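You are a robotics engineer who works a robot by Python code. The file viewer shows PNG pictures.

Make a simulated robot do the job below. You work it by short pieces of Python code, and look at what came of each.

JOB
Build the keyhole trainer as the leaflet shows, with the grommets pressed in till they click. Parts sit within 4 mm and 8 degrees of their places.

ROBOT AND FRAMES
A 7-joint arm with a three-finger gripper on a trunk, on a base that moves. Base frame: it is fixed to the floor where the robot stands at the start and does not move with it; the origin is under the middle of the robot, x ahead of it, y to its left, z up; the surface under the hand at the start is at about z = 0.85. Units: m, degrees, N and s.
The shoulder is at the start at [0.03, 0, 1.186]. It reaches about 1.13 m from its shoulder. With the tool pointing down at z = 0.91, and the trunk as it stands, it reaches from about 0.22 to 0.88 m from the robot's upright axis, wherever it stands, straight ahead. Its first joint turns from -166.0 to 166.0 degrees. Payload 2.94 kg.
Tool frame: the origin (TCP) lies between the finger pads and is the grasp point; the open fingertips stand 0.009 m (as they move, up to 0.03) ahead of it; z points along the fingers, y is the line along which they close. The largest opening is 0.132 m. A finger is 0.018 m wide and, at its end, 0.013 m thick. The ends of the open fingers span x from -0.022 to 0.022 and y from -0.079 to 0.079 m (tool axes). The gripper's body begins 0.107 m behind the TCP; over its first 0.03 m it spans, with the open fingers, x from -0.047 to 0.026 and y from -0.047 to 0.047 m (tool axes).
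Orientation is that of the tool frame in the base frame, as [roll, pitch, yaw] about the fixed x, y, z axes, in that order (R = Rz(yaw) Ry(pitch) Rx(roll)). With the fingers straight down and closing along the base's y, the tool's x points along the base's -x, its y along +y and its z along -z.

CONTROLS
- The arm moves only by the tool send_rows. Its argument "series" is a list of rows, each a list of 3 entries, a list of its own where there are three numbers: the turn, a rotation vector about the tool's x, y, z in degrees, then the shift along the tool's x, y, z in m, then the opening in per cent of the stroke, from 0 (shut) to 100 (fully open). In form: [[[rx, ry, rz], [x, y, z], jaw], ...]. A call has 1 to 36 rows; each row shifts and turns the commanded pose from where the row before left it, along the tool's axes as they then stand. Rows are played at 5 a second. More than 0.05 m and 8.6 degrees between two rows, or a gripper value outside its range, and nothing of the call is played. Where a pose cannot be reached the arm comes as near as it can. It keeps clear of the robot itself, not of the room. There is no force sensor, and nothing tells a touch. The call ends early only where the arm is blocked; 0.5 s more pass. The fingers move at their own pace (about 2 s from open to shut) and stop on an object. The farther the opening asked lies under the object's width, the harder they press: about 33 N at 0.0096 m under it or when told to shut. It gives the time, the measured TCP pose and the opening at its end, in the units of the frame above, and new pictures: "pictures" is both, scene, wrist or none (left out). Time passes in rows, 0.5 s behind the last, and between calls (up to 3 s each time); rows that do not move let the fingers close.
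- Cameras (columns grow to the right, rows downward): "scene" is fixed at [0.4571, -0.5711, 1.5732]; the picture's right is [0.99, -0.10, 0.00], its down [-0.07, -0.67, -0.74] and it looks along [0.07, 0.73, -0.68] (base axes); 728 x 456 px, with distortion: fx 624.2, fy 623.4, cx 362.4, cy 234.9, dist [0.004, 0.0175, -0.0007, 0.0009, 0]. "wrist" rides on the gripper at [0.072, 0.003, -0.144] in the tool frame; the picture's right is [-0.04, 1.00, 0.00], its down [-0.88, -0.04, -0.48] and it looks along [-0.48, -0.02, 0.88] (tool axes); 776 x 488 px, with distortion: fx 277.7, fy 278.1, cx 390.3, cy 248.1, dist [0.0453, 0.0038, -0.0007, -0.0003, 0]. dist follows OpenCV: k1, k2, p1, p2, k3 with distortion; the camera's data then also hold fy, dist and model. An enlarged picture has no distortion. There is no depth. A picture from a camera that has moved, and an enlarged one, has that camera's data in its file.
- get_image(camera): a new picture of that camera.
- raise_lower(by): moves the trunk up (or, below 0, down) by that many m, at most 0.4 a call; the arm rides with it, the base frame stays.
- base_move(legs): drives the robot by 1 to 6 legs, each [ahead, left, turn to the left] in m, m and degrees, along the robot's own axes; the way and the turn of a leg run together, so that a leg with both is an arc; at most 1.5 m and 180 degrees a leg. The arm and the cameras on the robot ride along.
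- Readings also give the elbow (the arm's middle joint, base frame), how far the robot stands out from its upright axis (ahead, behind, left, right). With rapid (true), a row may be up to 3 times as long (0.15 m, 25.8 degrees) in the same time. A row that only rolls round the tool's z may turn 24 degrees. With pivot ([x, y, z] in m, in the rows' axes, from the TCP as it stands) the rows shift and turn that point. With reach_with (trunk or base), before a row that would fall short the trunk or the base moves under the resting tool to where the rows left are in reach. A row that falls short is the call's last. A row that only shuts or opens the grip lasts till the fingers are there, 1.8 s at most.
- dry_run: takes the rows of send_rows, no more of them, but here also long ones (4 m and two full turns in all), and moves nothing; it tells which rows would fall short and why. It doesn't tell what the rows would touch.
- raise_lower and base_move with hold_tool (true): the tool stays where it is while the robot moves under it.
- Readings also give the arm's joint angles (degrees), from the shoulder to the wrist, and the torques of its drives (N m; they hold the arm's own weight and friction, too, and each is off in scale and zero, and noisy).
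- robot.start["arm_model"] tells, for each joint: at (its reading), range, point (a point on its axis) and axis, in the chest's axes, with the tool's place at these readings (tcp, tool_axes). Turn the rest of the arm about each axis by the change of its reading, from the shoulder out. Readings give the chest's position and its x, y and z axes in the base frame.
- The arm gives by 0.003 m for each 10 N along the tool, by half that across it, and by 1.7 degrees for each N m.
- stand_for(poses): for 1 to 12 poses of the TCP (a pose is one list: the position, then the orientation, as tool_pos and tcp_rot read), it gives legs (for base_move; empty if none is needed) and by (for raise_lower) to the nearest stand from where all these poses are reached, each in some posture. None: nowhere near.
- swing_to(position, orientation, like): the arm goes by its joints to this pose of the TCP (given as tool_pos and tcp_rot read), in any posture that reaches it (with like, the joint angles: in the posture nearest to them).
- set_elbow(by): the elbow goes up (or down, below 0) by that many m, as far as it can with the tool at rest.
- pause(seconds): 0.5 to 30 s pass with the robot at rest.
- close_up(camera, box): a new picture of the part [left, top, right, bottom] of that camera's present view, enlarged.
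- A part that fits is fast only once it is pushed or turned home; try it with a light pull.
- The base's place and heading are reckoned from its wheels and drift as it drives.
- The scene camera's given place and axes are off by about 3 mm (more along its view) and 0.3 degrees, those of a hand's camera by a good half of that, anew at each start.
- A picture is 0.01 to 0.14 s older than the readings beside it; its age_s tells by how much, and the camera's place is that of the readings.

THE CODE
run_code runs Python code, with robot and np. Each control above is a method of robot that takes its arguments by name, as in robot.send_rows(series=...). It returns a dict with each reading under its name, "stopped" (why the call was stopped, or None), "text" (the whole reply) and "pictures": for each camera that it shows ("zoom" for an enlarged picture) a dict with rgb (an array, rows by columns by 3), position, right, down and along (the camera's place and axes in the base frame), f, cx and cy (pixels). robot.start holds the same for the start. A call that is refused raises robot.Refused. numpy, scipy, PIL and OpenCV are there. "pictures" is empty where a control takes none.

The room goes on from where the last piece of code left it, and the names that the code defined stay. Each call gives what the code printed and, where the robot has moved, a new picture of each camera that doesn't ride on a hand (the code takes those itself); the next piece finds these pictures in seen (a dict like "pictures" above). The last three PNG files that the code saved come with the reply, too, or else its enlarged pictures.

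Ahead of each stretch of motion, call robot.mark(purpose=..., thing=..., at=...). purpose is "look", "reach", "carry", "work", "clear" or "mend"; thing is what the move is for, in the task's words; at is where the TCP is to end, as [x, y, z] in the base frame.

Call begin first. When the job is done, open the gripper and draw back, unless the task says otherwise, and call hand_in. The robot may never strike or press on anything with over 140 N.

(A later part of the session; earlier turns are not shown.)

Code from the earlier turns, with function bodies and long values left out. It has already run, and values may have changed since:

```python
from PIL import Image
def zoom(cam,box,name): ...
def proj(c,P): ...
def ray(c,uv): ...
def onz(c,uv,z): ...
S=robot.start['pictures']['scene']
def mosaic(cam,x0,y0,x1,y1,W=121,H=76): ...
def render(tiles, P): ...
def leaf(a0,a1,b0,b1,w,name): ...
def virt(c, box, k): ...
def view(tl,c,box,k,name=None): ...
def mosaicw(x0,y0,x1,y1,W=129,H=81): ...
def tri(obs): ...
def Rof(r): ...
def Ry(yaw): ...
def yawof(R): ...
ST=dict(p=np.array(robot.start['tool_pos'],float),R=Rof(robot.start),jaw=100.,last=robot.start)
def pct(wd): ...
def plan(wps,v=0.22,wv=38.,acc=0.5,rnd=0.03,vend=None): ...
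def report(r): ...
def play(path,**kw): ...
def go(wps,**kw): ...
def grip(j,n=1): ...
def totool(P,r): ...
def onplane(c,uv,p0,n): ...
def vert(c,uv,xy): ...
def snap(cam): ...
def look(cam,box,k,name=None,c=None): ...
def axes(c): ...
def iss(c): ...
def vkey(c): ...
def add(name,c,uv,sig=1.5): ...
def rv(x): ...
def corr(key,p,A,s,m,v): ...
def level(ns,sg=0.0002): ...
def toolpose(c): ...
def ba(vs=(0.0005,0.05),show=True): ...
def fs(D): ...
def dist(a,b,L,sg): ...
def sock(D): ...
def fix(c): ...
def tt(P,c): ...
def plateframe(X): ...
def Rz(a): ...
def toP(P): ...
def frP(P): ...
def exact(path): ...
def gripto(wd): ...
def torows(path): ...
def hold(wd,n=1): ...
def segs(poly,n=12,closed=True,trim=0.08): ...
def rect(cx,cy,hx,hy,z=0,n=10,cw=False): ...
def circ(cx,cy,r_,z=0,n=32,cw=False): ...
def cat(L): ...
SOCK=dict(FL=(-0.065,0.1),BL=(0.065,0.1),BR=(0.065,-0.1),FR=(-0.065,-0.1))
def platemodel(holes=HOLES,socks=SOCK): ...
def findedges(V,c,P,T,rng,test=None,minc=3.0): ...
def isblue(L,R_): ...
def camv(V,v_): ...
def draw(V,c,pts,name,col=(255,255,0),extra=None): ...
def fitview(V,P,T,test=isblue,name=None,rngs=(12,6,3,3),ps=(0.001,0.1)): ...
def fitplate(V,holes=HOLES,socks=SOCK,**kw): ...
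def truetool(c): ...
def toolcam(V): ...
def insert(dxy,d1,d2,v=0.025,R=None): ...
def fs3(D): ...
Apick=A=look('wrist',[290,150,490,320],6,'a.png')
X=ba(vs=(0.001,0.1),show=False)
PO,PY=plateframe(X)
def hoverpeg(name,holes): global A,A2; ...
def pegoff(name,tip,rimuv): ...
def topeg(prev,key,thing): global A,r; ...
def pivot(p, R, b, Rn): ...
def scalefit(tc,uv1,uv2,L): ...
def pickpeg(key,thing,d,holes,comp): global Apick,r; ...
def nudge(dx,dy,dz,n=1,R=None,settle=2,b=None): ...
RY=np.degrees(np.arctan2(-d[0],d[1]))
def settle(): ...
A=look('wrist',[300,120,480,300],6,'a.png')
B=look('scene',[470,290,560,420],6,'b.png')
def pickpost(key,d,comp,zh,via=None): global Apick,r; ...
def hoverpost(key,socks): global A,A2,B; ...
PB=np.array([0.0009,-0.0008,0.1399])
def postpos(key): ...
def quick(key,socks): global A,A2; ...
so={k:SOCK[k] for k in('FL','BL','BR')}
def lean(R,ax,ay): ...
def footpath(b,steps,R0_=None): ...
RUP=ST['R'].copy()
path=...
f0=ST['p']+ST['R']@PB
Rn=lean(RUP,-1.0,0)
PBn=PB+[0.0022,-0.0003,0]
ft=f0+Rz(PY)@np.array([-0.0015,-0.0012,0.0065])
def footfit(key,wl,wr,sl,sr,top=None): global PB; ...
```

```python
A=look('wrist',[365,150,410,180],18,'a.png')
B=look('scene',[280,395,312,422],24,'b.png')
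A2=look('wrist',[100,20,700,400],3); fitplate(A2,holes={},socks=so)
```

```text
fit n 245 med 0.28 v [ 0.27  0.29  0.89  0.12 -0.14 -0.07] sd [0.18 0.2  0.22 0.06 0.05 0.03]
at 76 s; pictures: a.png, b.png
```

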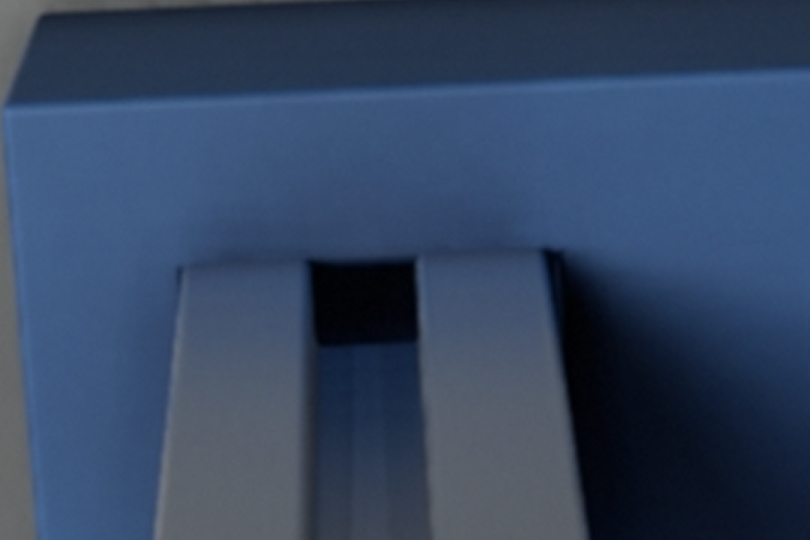

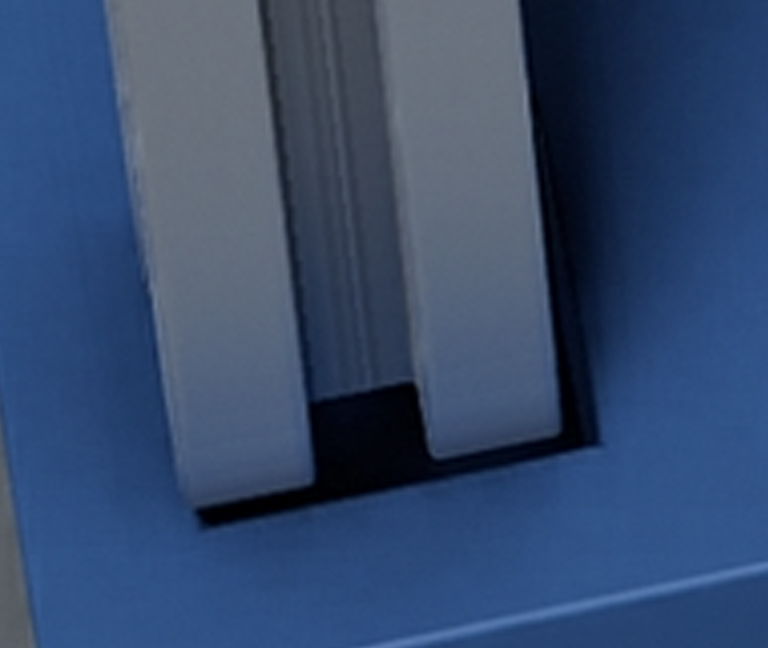

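```python
PB=PB+[0.0006,-0.0001,0]
def closeups(key):
    global A,B,A2
    A2=look('wrist',[100,20,700,400],3); fitplate(A2,holes={},socks={k:v for k,v in so.items() if k!=key}); print('act-cmd',np.round((truetool(A2)[0]-ST['p'])*1000,2))
    uv=proj(fix(S),frP([*SOCK[key],0]))[0]
    A=look('wrist',[365,150,410,180],18)
    B=look('scene',[int(uv[0]-16),int(uv[1]-13),int(uv[0]+16),int(uv[1]+14)],20)
    Image.fromarray(np.hstack([A['rgb'],B['rgb']])).save('a.png')
    return postpos(key)
e=postpos('FR')
r=nudge(0.0012,0.0003,-0.0007,2,settle=0)
e=closeups('FR')
```

```text
foot err mm [-1.26 -0.21  2.08]
t 76.7 pos [0.4149, -0.1287, 1.0205] rot [-180.0, 0.7, -172.4] yaw 7.60 w 0.0202 | meas-cmd mm [1.2 0.1 0.9] deg [-0.04  0.3  -0.19] stopped None
   q [18.8, -6.9, 34.4, 114.8, 0.5, 36.8, -26.9] tau [0.35, -16.49, -19.65, -10.66, -0.74, -0.19, -0.01] chest [0.0038, -0.0007, 1.1898]
fit n 245 med 0.34 v [ 0.14  1.42  0.08  0.09 -0.21  0.03] sd [0.18 0.2  0.22 0.06 0.05 0.03]
act-cmd [ 1.53 -0.47  0.76]
foot err mm [-0.38 -0.26  2.8 ]
at 77 s; pictures: scene, a.png
```

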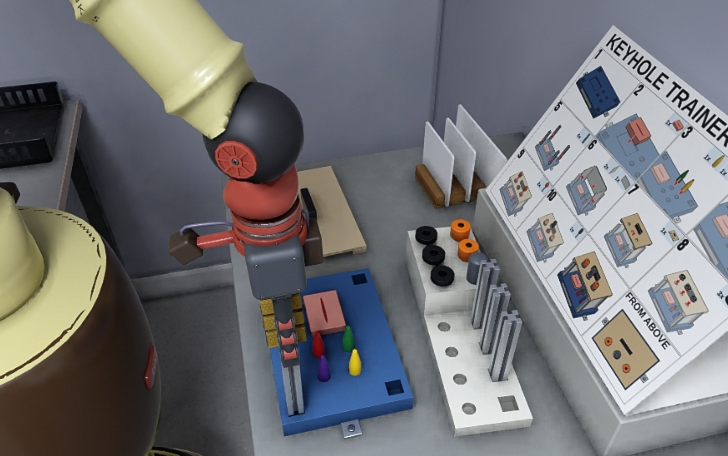

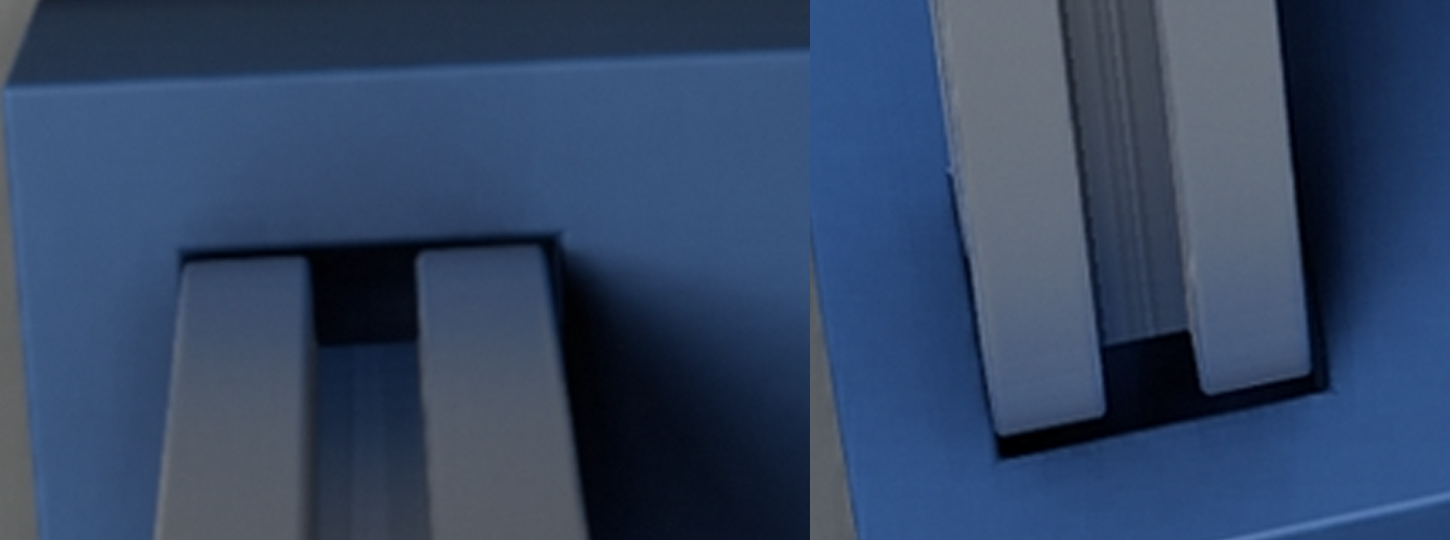

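```python
r=nudge(0.0001,0.0002,-0.0021,2,settle=0)
e=closeups('FR')
if abs(e[:2]).max()<0.00045:
    r=nudge(-e[0]*0.3,-e[1]*0.3,-e[2]-0.0025,2,settle=0)
    e=closeups('FR')
```

```text
t 77.7 pos [0.4148, -0.1271, 1.0169] rot [-179.9, 0.8, -172.2] yaw 7.80 w 0.0202 | meas-cmd mm [ 1.   1.5 -0.6] deg [-0.13  0.18  0.01] stopped None
   q [18.8, -6.7, 34.6, 114.9, 0.5, 36.4, -26.8] tau [0.38, -17.35, -19.76, -10.68, -0.72, -0.32, 0.01] chest [0.0038, -0.0007, 1.1898]
fit n 245 med 0.25 v [ 0.8   0.5  -0.04  0.04 -0.08  0.08] sd [0.17 0.19 0.21 0.06 0.05 0.03]
act-cmd [ 1.16 -0.01  0.37]
foot err mm [-0.47  0.47  0.31]
at 78 s; pictures: scene, a.png
```

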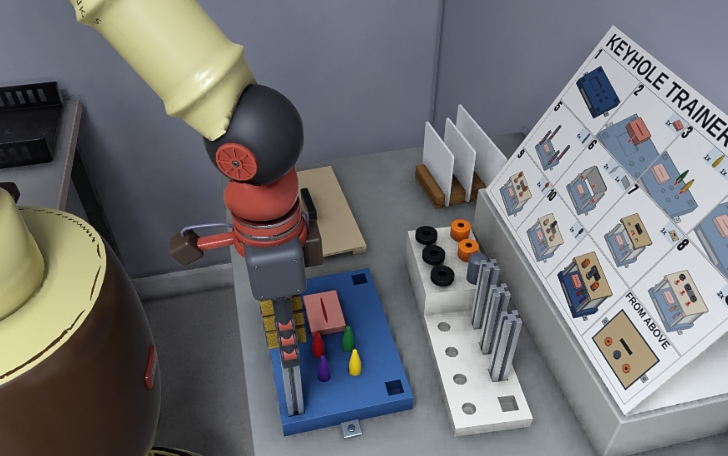

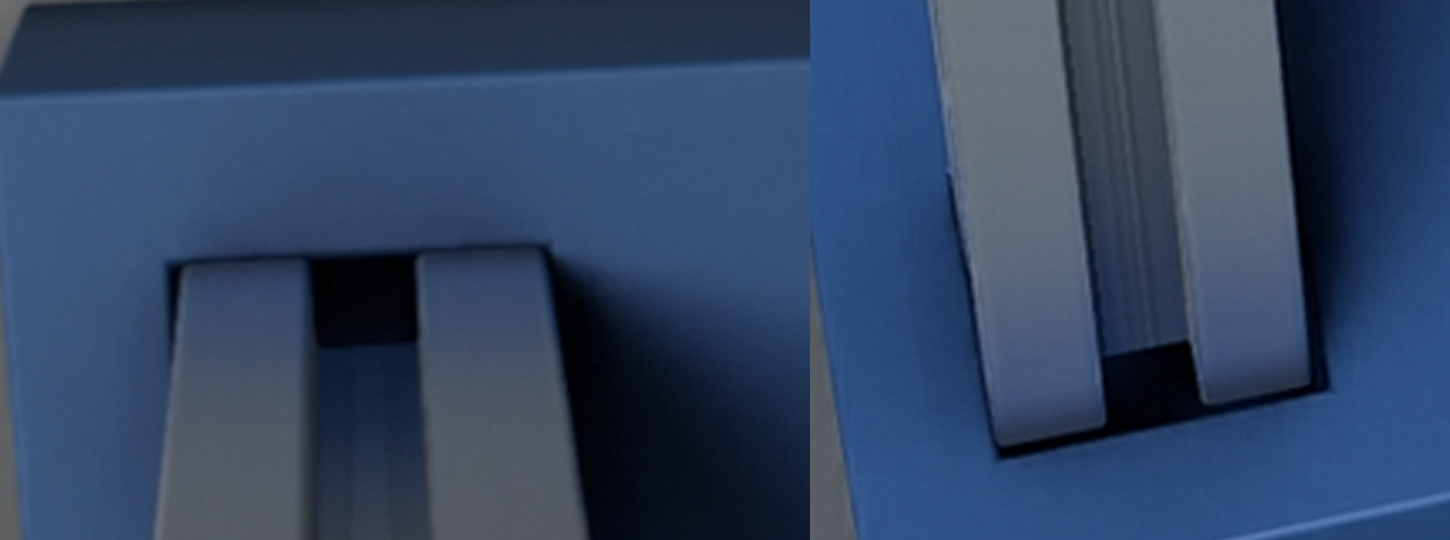

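```python
r=nudge(0.00025,-0.00025,-0.003,2,settle=0)
e=closeups('FR')
```

```text
t 78.6 pos [0.4148, -0.129, 1.0136] rot [-179.9, 0.8, -172.2] yaw 7.80 w 0.0202 | meas-cmd mm [ 0.7 -0.2 -0.9] deg [-0.13  0.18  0.01] stopped None
   q [18.8, -6.4, 34.8, 114.8, 0.5, 35.9, -26.9] tau [0.43, -16.83, -19.71, -10.63, -0.72, -0.35, -0.04] chest [0.0037, -0.0007, 1.1898]
fit n 245 med 0.29 v [ 0.09 -0.03  0.18  0.05 -0.16  0.05] sd [0.17 0.19 0.21 0.06 0.05 0.03]
act-cmd [ 1.22 -0.34  0.07]
foot err mm [-0.24 -0.05 -2.99]
at 79 s; pictures: scene, a.png
```

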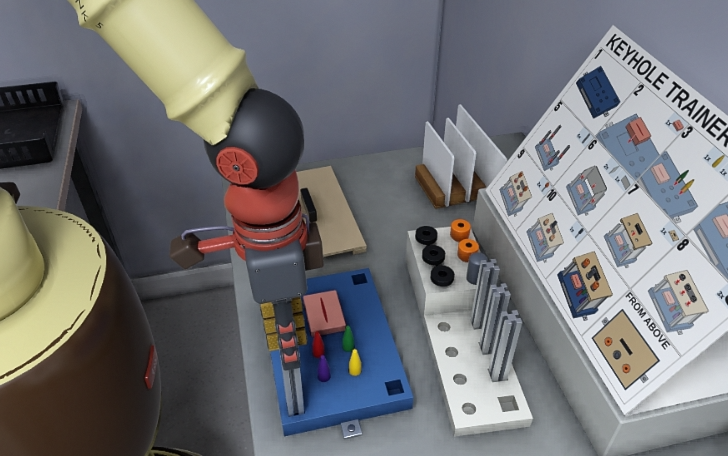

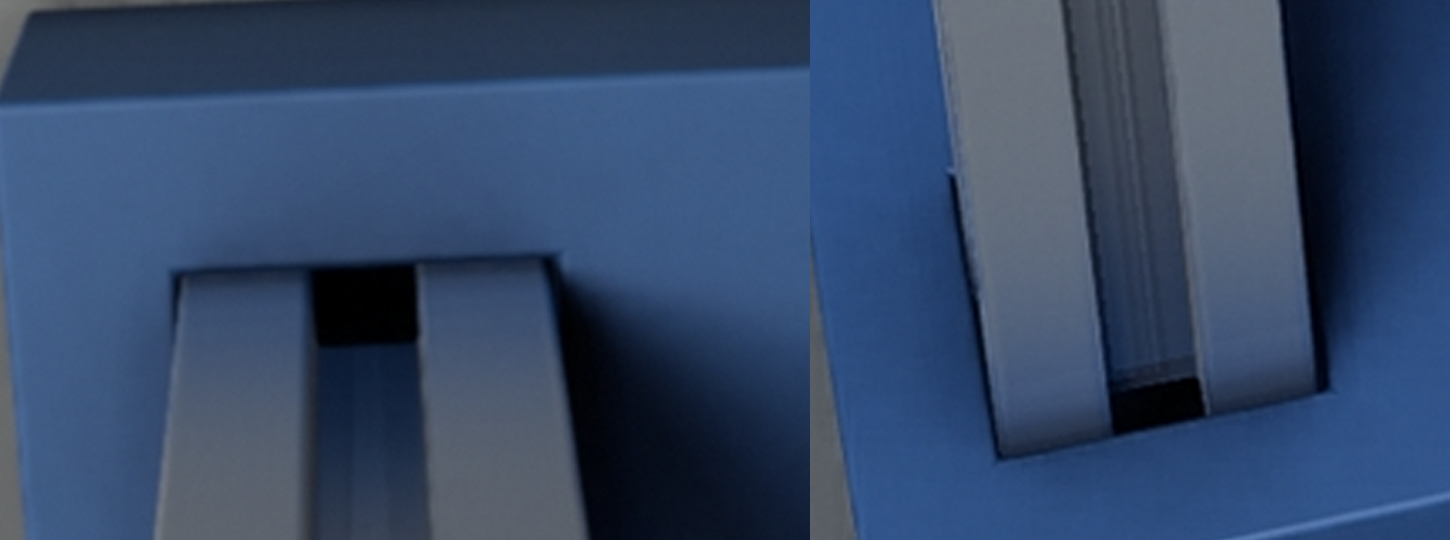

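```python
path=footpath(PB,[(0.1,0,-2,-0.3,-0.6),(0.2,0,-6,-0.45,-1.1),(0.2,0,-11,-0.45,-1.1),(0.2,0,-16,-0.45,-1.1),(0.2,0,-19.5,-0.45,-1.1)])
robot.mark(purpose='carry',thing='post',at=path[-1][0].tolist())
r=play(path)
hoverpost('FR',so); e=postpos('FR')
```

```text
t 79.7 pos [0.4151, -0.1309, 0.9972] rot [179.0, 1.2, -172.3] yaw 7.72 w 0.0202 | meas-cmd mm [1.5 0.7 2.1] deg [-0.13  0.23 -0.07] stopped None
   q [20.1, -4.9, 36.1, 114.3, 2.8, 33.8, -30.0] tau [1.28, -15.08, -16.67, -9.36, -0.64, -0.57, -0.09] chest [0.0035, -0.0007, 1.19]
fit n 250 med 0.28 v [ 0.66  0.01  0.42  0.1  -0.18 -0.06] sd [0.15 0.16 0.2  0.06 0.05 0.03]
act-cmd [ 0.0013 -0.0004  0.0018]
foot err mm [  0.05  -0.02 -20.79]
at 80 s; pictures: scene, a.png, b.png
```

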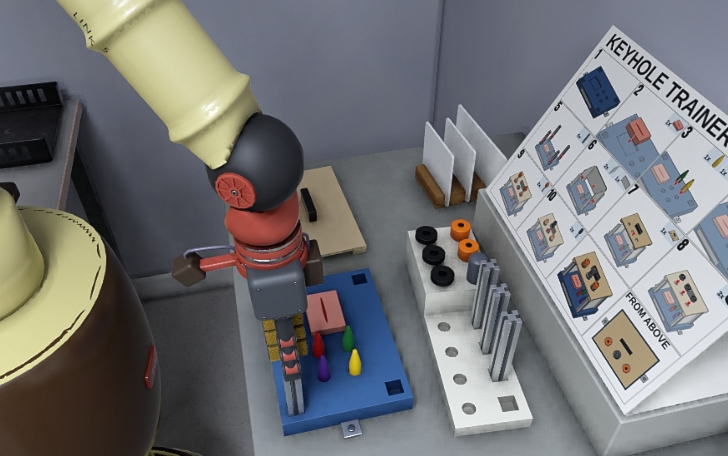

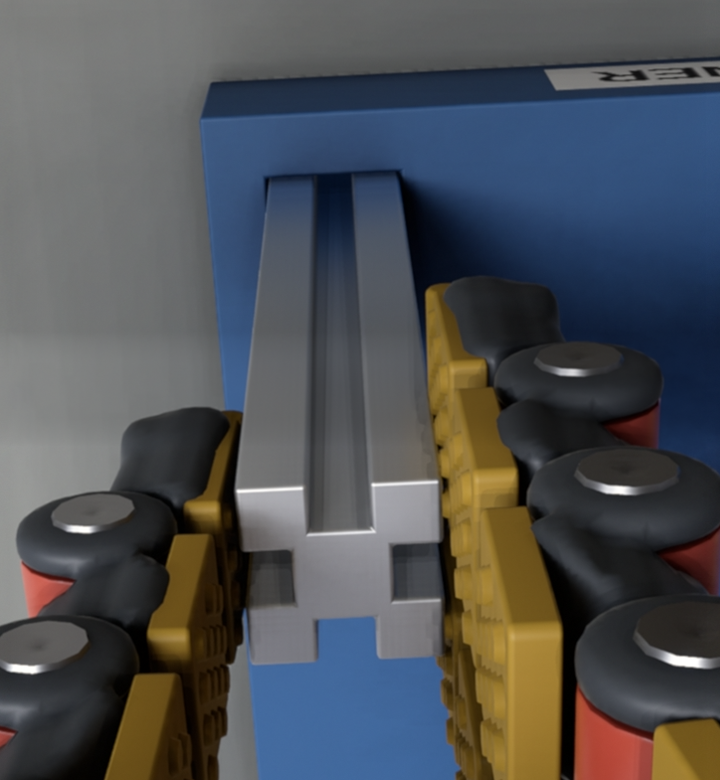

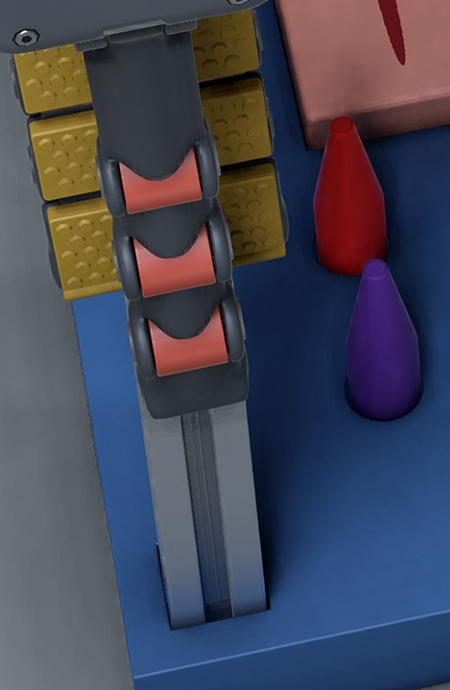

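```python
def topost(key,comp=(-0.0007,0.0007)):
    global r,A
    p0=ST['p'].copy(); g=X[key]
    robot.mark(purpose='clear',thing='post',at=(p0+[0,0,0.045]).tolist())
    gripto(0.029)
    tgt=np.array([g[0]+comp[0],g[1]+comp[1],0.9953])
    robot.mark(purpose='reach',thing='post',at=tgt.tolist())
    r=go([(p0+[0,0,0.03],None,None,0.12),(np.r_[p0[:2],1.055],None,None),((tgt[0],tgt[1],1.055),Ry(RY),None),(tgt,None,None,0.07)],rnd=0.025)
    A=look('wrist',[330,140,450,270],6,'a.png')
topost('p3')
B=look('scene',[265,300,330,425],6,'b.png')
```

```text
t 80.7 pos [0.4148, -0.1307, 0.9933] rot [179.0, 1.2, -172.3] yaw 7.72 w 0.0284 | meas-cmd mm [ 1.2  0.9 -1.8] deg [-0.13  0.23 -0.07] stopped None
   q [20.0, -4.8, 36.3, 114.4, 2.8, 33.4, -30.0] tau [1.24, -17.82, -19.21, -10.15, -0.59, -0.29, -0.09] chest [0.0037, -0.0007, 1.1898]
t 84.0 pos [0.6844, -0.1017, 0.9941] rot [-180.0, -0.1, -177.5] yaw 2.50 w 0.0284 | meas-cmd mm [ 0.6  0.  -1.2] deg [-0.    0.1   0.05] stopped None
   q [8.9, 27.6, 24.8, 76.2, 0.0, 51.3, -11.5] tau [0.52, -33.16, -24.92, -12.17, -0.6, -0.27, 0.0] chest [0.0068, -0.0005, 1.1899]
at 84 s; pictures: scene, a.png, b.png
```

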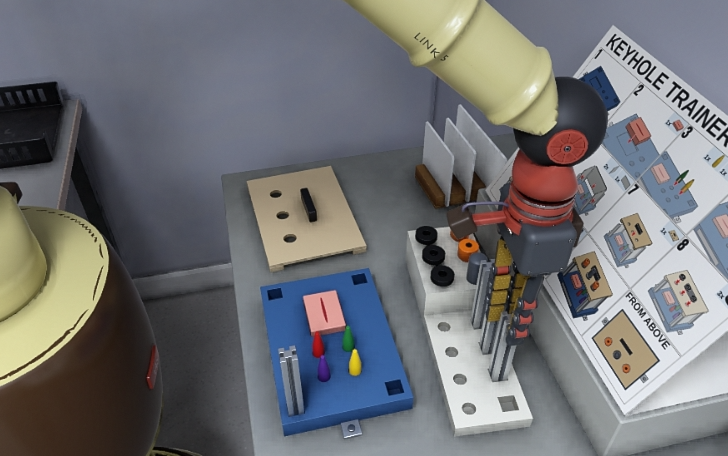

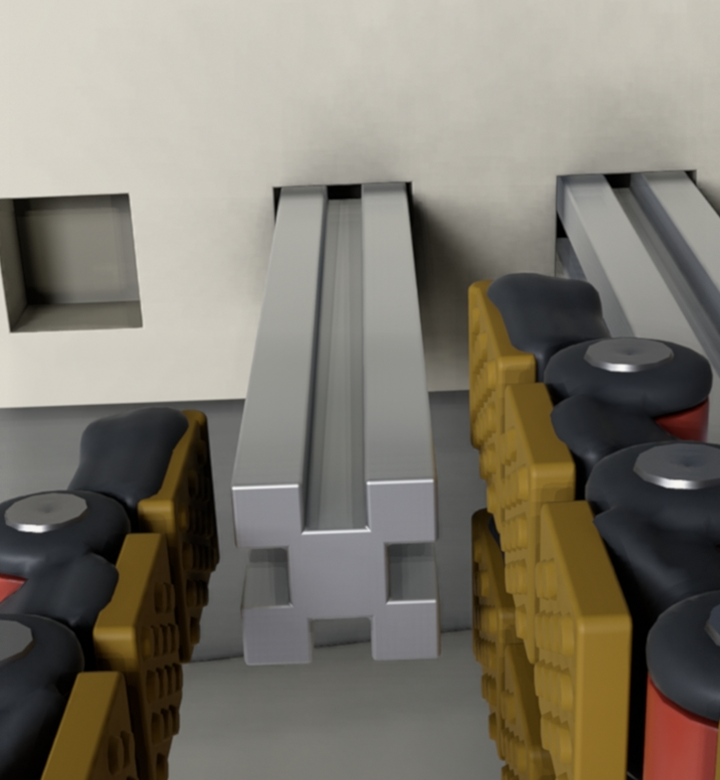

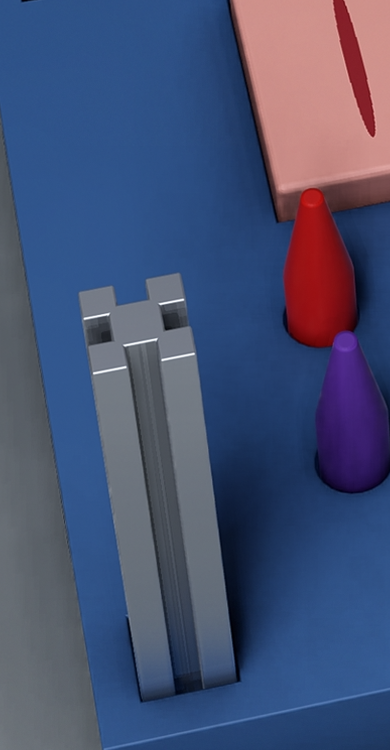

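```python
print(toP(vert(fix(B),(138,320),frP([*SOCK['FR'],0])[:2]))*1000)
def pickpost(key,comp,zh,via=None):
    global r,Apick
    robot.mark(purpose='reach',thing='post',at=ST['p'].tolist())
    r=gripto(0.009)
    Apick=look('wrist',[330,140,450,270],6)
    assert 0.017<r['gripper_width']<0.0215
    p0=ST['p'].copy(); h=frP([*SOCK[key],0]); tgt=np.array([h[0]+comp[0],h[1]+comp[1],zh])
    robot.mark(purpose='carry',thing='post',at=tgt.tolist())
    wps=[(p0+[0,0,0.025],None,None,0.06),(np.r_[p0[:2],1.10],None,None)]+([(np.r_[via,1.105],None,None)] if via is not None else [])+[((tgt[0],tgt[1],1.10),Ry(PY),None),(tgt+[0,0,0.008],None,None,0.1),(tgt,None,None,0.02)]
    r=go(wps,rnd=0.025)
pickpost('FL',(0,0.0005),1.0225,via=(0.62,-0.085))
so={k:SOCK[k] for k in('BL','BR')}
hoverpost('FL',so); e=closeups('FL'); 
A1_=look('wrist',[330,140,450,270],6,'c.png')
```

```text
[ -64.6995 -100.0102  113.715 ]
t 85.0 pos [0.6846, -0.1012, 0.9953] rot [-180.0, -0.1, -177.5] yaw 2.50 w 0.0198 | meas-cmd mm [0.8 0.5 0. ] deg [-0.    0.1   0.05] stopped None
   q [8.9, 27.6, 24.7, 76.1, 0.0, 51.3, -11.5] tau [0.82, -32.94, -24.59, -12.78, -0.59, -0.17, -0.02] chest [0.0067, -0.0005, 1.1899]
t 89.9 pos [0.3877, 0.0666, 1.0207] rot [179.9, -0.2, -172.5] yaw 7.50 w 0.0198 | meas-cmd mm [ 0.9 -0.4 -1.8] deg [ 0.07  0.21 -0.29] stopped None
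   q [-10.3, -12.2, 35.9, 119.5, 0.3, 36.8, 2.6] tau [0.28, -14.6, -18.31, -10.77, -0.72, -0.31, 0.04] chest [0.0033, 0.0015, 1.1889]
fit n 171 med 0.17 v [ 0.87 -0.02  1.13  0.04 -0.08  0.02] sd [0.18 0.28 0.29 0.06 0.07 0.04]
act-cmd [ 0.0018 -0.0003 -0.001 ]
fit n 172 med 0.19 v [ 0.87 -0.03  1.14  0.05 -0.08  0.02] sd [0.18 0.28 0.29 0.06 0.07 0.04]
act-cmd [ 1.81 -0.28 -0.95]
foot err mm [-2.65 -1.81  4.  ]
at 90 s; pictures: scene, b.png, a.png, c.png
```

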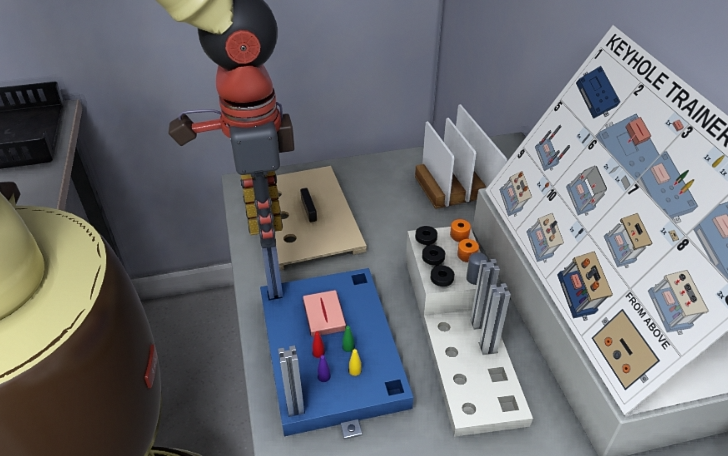

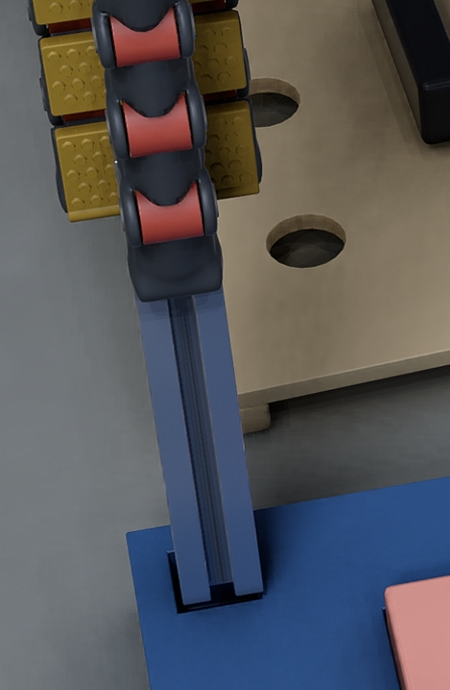

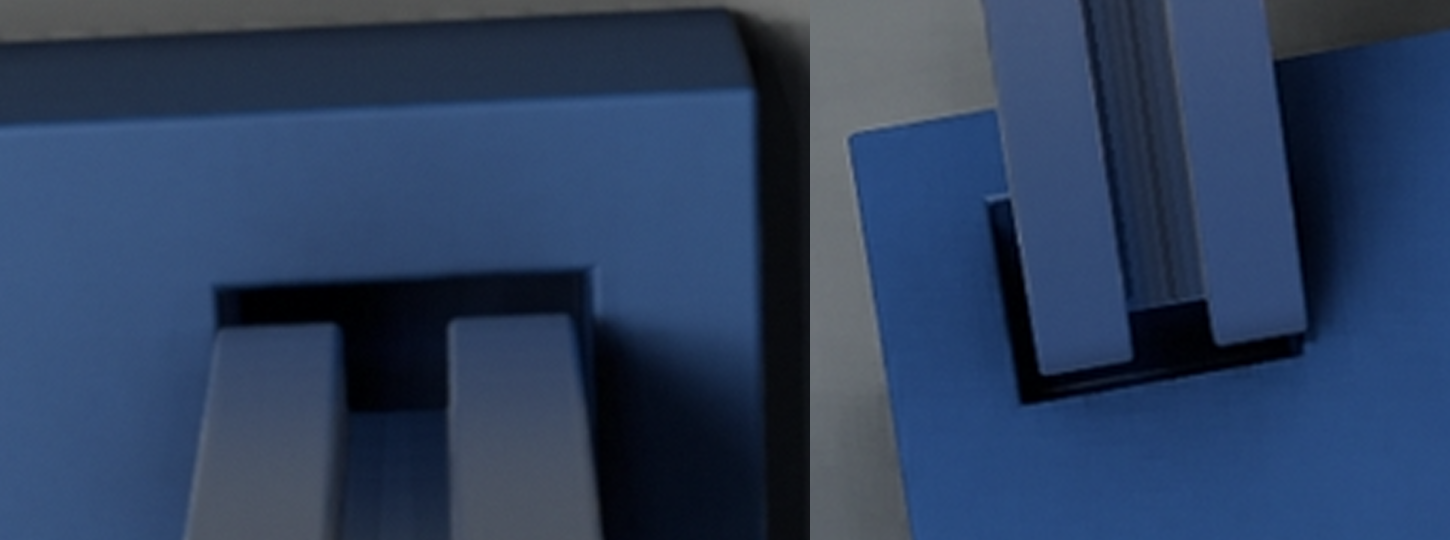

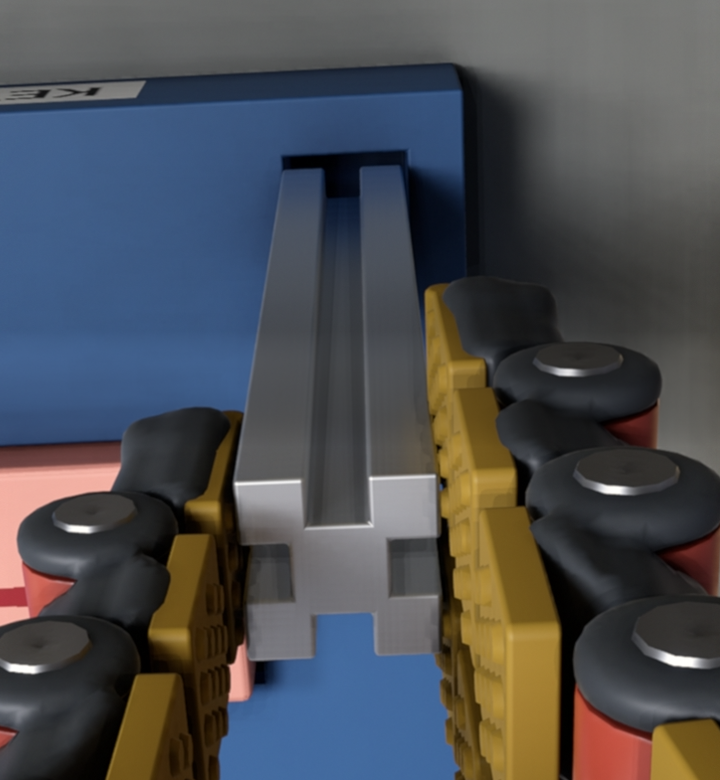

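```python
def footrel(key,wl,wr,sl,sr,swl,swr,ssl,ssr):
    global PB
    fA,fB=fix(A),fix(B); sc=np.array([*SOCK[key],0])
    sl,sr,ssl,ssr=[(u[0]-810,u[1]) for u in(sl,sr,ssl,ssr)]
    bw=toP(onz(fA,[swl,swr],PO[2])).mean(0)-(sc+[-0.0105,0,0]); bs=toP(onz(fB,[ssl,ssr],PO[2])).mean(0)-(sc+[0,-0.0105,0])
    best=None
    for h in np.arange(-0.002,0.012,0.00005):
        a=toP(onz(fA,[wl,wr],PO[2]+h)).mean(0)-bw+[0.0099,0,0]; s=toP(onz(fB,[sl,sr],PO[2]+h)).mean(0)-bs+[0,0.0099,0]
        d=np.linalg.norm(a-s)
        if best is None or d<best[0]: best=(d,h,a,s)
    d,h,a,s=best; c=np.array([(a[0]+s[0])/2,a[1],h])
    print('bias',np.round(bw*1000,2),np.round(bs*1000,2),'wrist',np.round((a-sc)*1000,2),'scene',np.round((s-sc)*1000,2))
    PB=tt(frP(c),A)[0]; print('PB',PB)
footrel('FL',(216,327),(574,313),(1040,376),(1307,333),(213,286),(596,265),(1021,405),(1305,355))
e=postpos('FL')
robot.mark(purpose='carry',thing='post',at=(ST['p']+[-e[0],-e[1],-0.025]).tolist())
r=nudge(-e[0]+0.0002,-e[1]+0.0001,-(e[2]-0.0012),3,settle=0)
e=closeups('FL')
```

```text
bias [0.03 0.34 0.  ] [-0.14 -0.01  0.  ] wrist [ 1.27 -0.61  2.6 ] scene [ 1.03 -0.64  2.6 ]
PB [ 0.0003 -0.0011  0.1407]
foot err mm [ 1.15 -0.61  2.6 ]
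t 90.6 pos [0.3871, 0.067, 1.0208] rot [179.9, -0.2, -172.5] yaw 7.50 w 0.0198 | meas-cmd mm [ 1.3 -0.6 -0.3] deg [ 0.07  0.21 -0.29] stopped None
   q [-10.4, -12.3, 36.0, 119.6, 0.2, 36.7, 2.7] tau [1.04, -14.63, -19.05, -9.94, -0.75, -0.23, -0.01] chest [0.0033, 0.0015, 1.1889]
fit n 172 med 0.2 v [ 0.05  0.4   0.08  0.06 -0.03 -0.05] sd [0.18 0.27 0.29 0.06 0.07 0.04]
act-cmd [ 2.33 -0.83 -0.05]
foot err mm [ 0.62 -0.53  2.1 ]
at 91 s; pictures: scene, a.png
```

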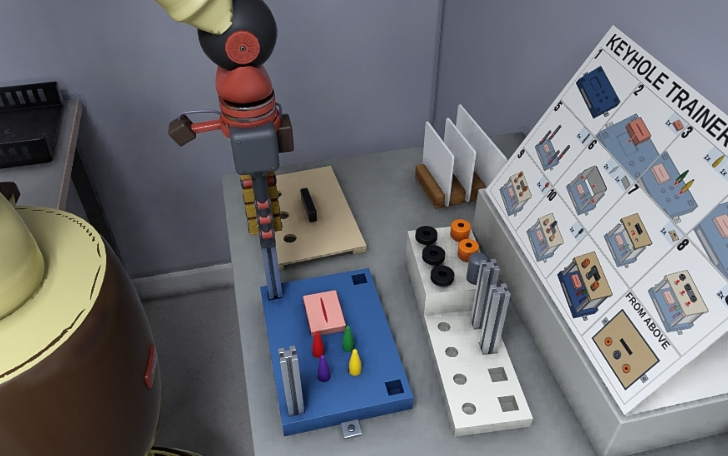

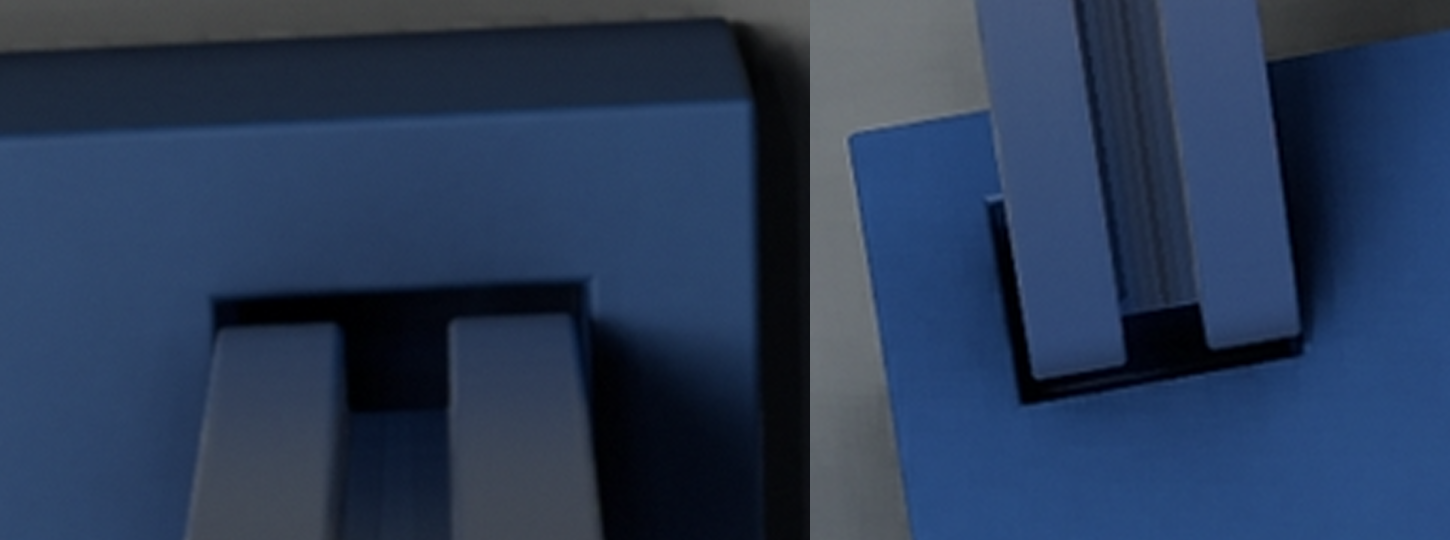

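```python
PB=PB+[0,0.0002,0]
r=nudge(-0.0006,0.0003,-0.0013,2,settle=0)
e=closeups('FL')
if abs(e[:2]).max()<0.0004:
    r=nudge(-e[0]*0.4,-e[1]*0.4,-e[2]-0.0025,2,settle=0)
    e=closeups('FL')
```

```text
t 91.3 pos [0.3856, 0.0665, 1.0196] rot [179.9, -0.2, -172.5] yaw 7.50 w 0.0198 | meas-cmd mm [ 0.5 -1.3 -0.2] deg [ 0.07  0.21 -0.29] stopped None
   q [-10.5, -12.3, 36.1, 119.7, 0.2, 36.4, 2.8] tau [0.78, -14.53, -18.19, -10.88, -0.69, -0.28, -0.01] chest [0.0032, 0.0015, 1.1889]
fit n 172 med 0.23 v [ 0.22 -0.39  0.83  0.01 -0.06 -0.11] sd [0.18 0.28 0.29 0.06 0.07 0.04]
act-cmd [ 1.81 -0.84 -0.05]
foot err mm [-0.53  0.1   0.8 ]
at 91 s; pictures: scene, a.png
```

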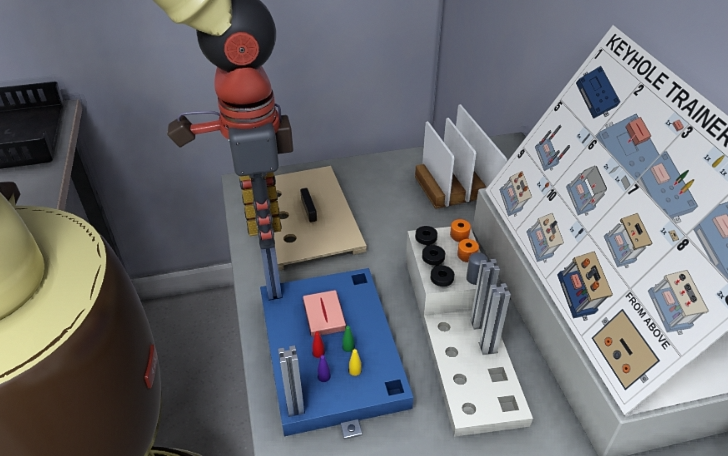

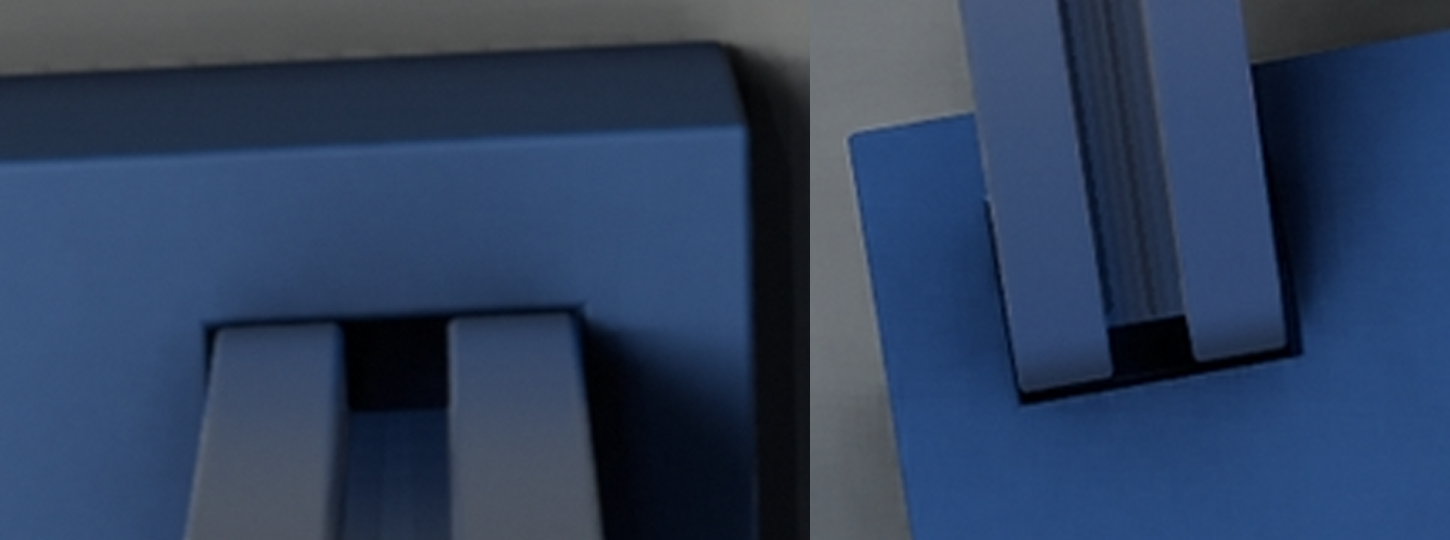

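```python
def enter(dx,dy,h,depth=0.0025):
    p=ST['p']+Rz(PY)@np.array([dx,dy,0])
    return play([(p-[0,0,min(0.0004,h*0.4)],ST['R'],ST['jaw']),(p-[0,0,h+depth],ST['R'],ST['jaw'])])
def home(key,e,to=-0.0225):
    global r
    r=nudge(-e[0]*0.5,-e[1]*0.5,to-e[2],4,settle=0)
    return closeups(key)
r=enter(0.0004,0,e[2]); e=closeups('FL')
if e[2]<-0.0015: e=home('FL',e)
```

```text
t 92.1 pos [0.3862, 0.0673, 1.0142] rot [179.9, -0.1, -172.5] yaw 7.50 w 0.0198 | meas-cmd mm [ 0.7 -0.5 -2.3] deg [ 0.09  0.11 -0.29] stopped None
   q [-10.5, -12.0, 36.5, 119.7, 0.2, 35.8, 2.8] tau [0.85, -15.26, -18.91, -9.92, -0.62, -0.33, 0.03] chest [0.0033, 0.0015, 1.1889]
fit n 175 med 0.17 v [ 0.52  0.62  0.83  0.09 -0.07  0.01] sd [0.17 0.28 0.29 0.06 0.07 0.04]
act-cmd [ 1.61 -0.28 -0.92]
foot err mm [-0.16  0.5  -3.37]
t 93.3 pos [0.3875, 0.0675, 0.9979] rot [179.9, -0.2, -172.5] yaw 7.50 w 0.0198 | meas-cmd mm [ 1.9 -0.1  0.5] deg [ 0.07  0.21 -0.29] stopped None
   q [-10.4, -10.5, 37.9, 119.4, 0.3, 33.3, 2.7] tau [0.61, -15.54, -18.5, -9.91, -0.67, -0.36, 0.05] chest [0.0035, 0.0015, 1.1889]
fit n 174 med 0.18 v [ 0.46 -0.98  1.23  0.02 -0.04 -0.07] sd [0.14 0.25 0.27 0.06 0.07 0.04]
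act-cmd [ 1.92 -0.68  0.2 ]
foot err mm [  0.08  -0.1  -21.37]
at 93 s; pictures: scene, a.png
```

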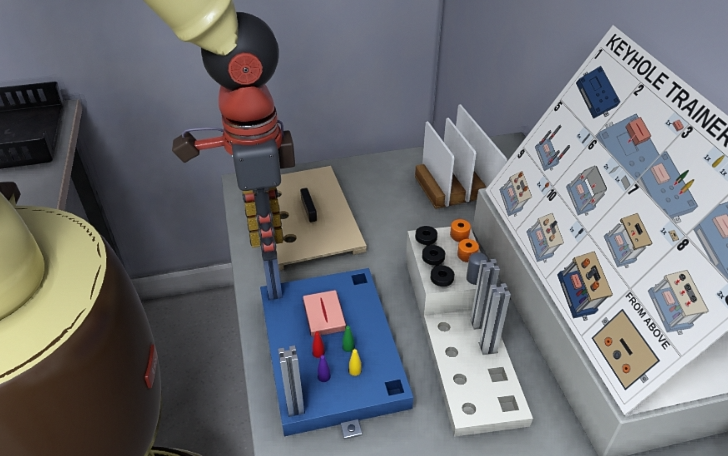

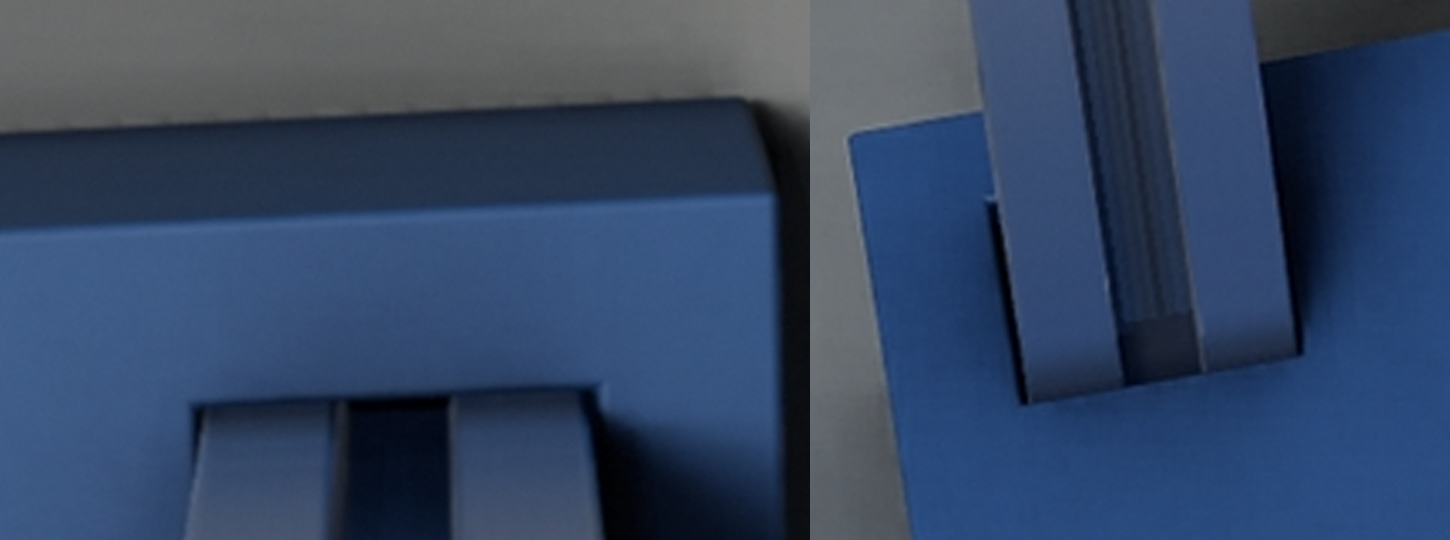

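```python
topost('p2')
```

```text
t 94.3 pos [0.387, 0.0676, 0.9974] rot [-180.0, -0.2, -172.5] yaw 7.50 w 0.0291 | meas-cmd mm [ 1.4 -0.   0. ] deg [-0.03  0.2  -0.29] stopped None
   q [-10.5, -10.5, 38.0, 119.4, 0.2, 33.2, 2.8] tau [0.91, -15.04, -18.15, -10.18, -0.67, -0.18, 0.07] chest [0.0032, 0.0015, 1.1889]
t 98.1 pos [0.6821, -0.057, 0.9941] rot [179.9, -0.2, -177.3] yaw 2.70 w 0.0291 | meas-cmd mm [ 0.4 -0.5 -1.2] deg [0.09 0.2  0.25] stopped None
   q [5.2, 26.5, 26.0, 76.4, 0.2, 51.1, -7.9] tau [0.96, -32.72, -24.8, -12.23, -0.64, -0.29, 0.05] chest [0.0069, -0.0001, 1.189]
at 98 s; pictures: scene, a.png
```

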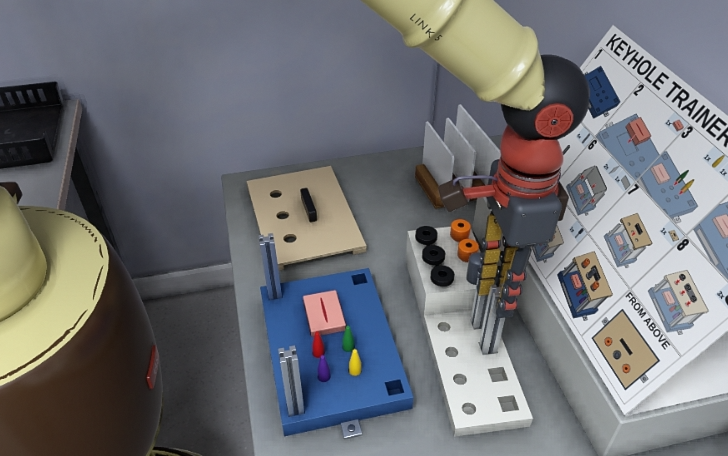

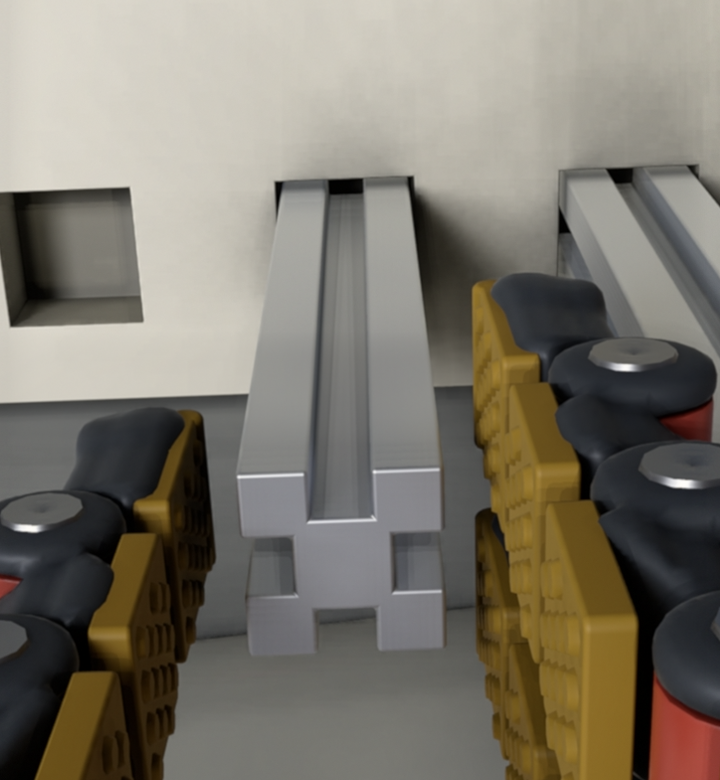

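```python
pickpost('BR',(-0.001,0.0013),1.0222)
so={k:SOCK[k] for k in('BL',)}
PB=np.array([0.0006,-0.0008,0.1403]); e=closeups('BR')
A1_=look('wrist',[330,140,450,270],6,'c.png')
```

```text
t 99.0 pos [0.6829, -0.057, 0.9935] rot [179.9, 0.1, -177.4] yaw 2.60 w 0.0199 | meas-cmd mm [ 1.2 -0.5 -1.8] deg [ 0.1  -0.1   0.15] stopped None
   q [5.1, 26.2, 26.1, 76.7, 0.2, 50.5, -7.9] tau [1.41, -32.03, -25.28, -12.63, -0.64, -0.32, -0.01] chest [0.0068, 0.0, 1.189]
t 102.9 pos [0.5413, -0.1137, 1.0218] rot [180.0, -0.2, -172.2] yaw 7.80 w 0.0199 | meas-cmd mm [-0.4 -1.  -0.4] deg [-0.03  0.2   0.01] stopped None
   q [12.6, 7.4, 31.8, 96.5, -0.1, 44.3, -20.2] tau [0.54, -25.26, -22.1, -11.66, -0.72, -0.24, 0.05] chest [0.0049, -0.0003, 1.189]
fit n 144 med 0.18 v [ 0.13  0.55  0.22  0.06 -0.1   0.07] sd [0.28 0.24 0.31 0.09 0.08 0.04]
act-cmd [ 1.18 -1.69 -0.47]
foot err mm [-0.96 -1.01  3.23]
at 103 s; pictures: scene, a.png, c.png
```

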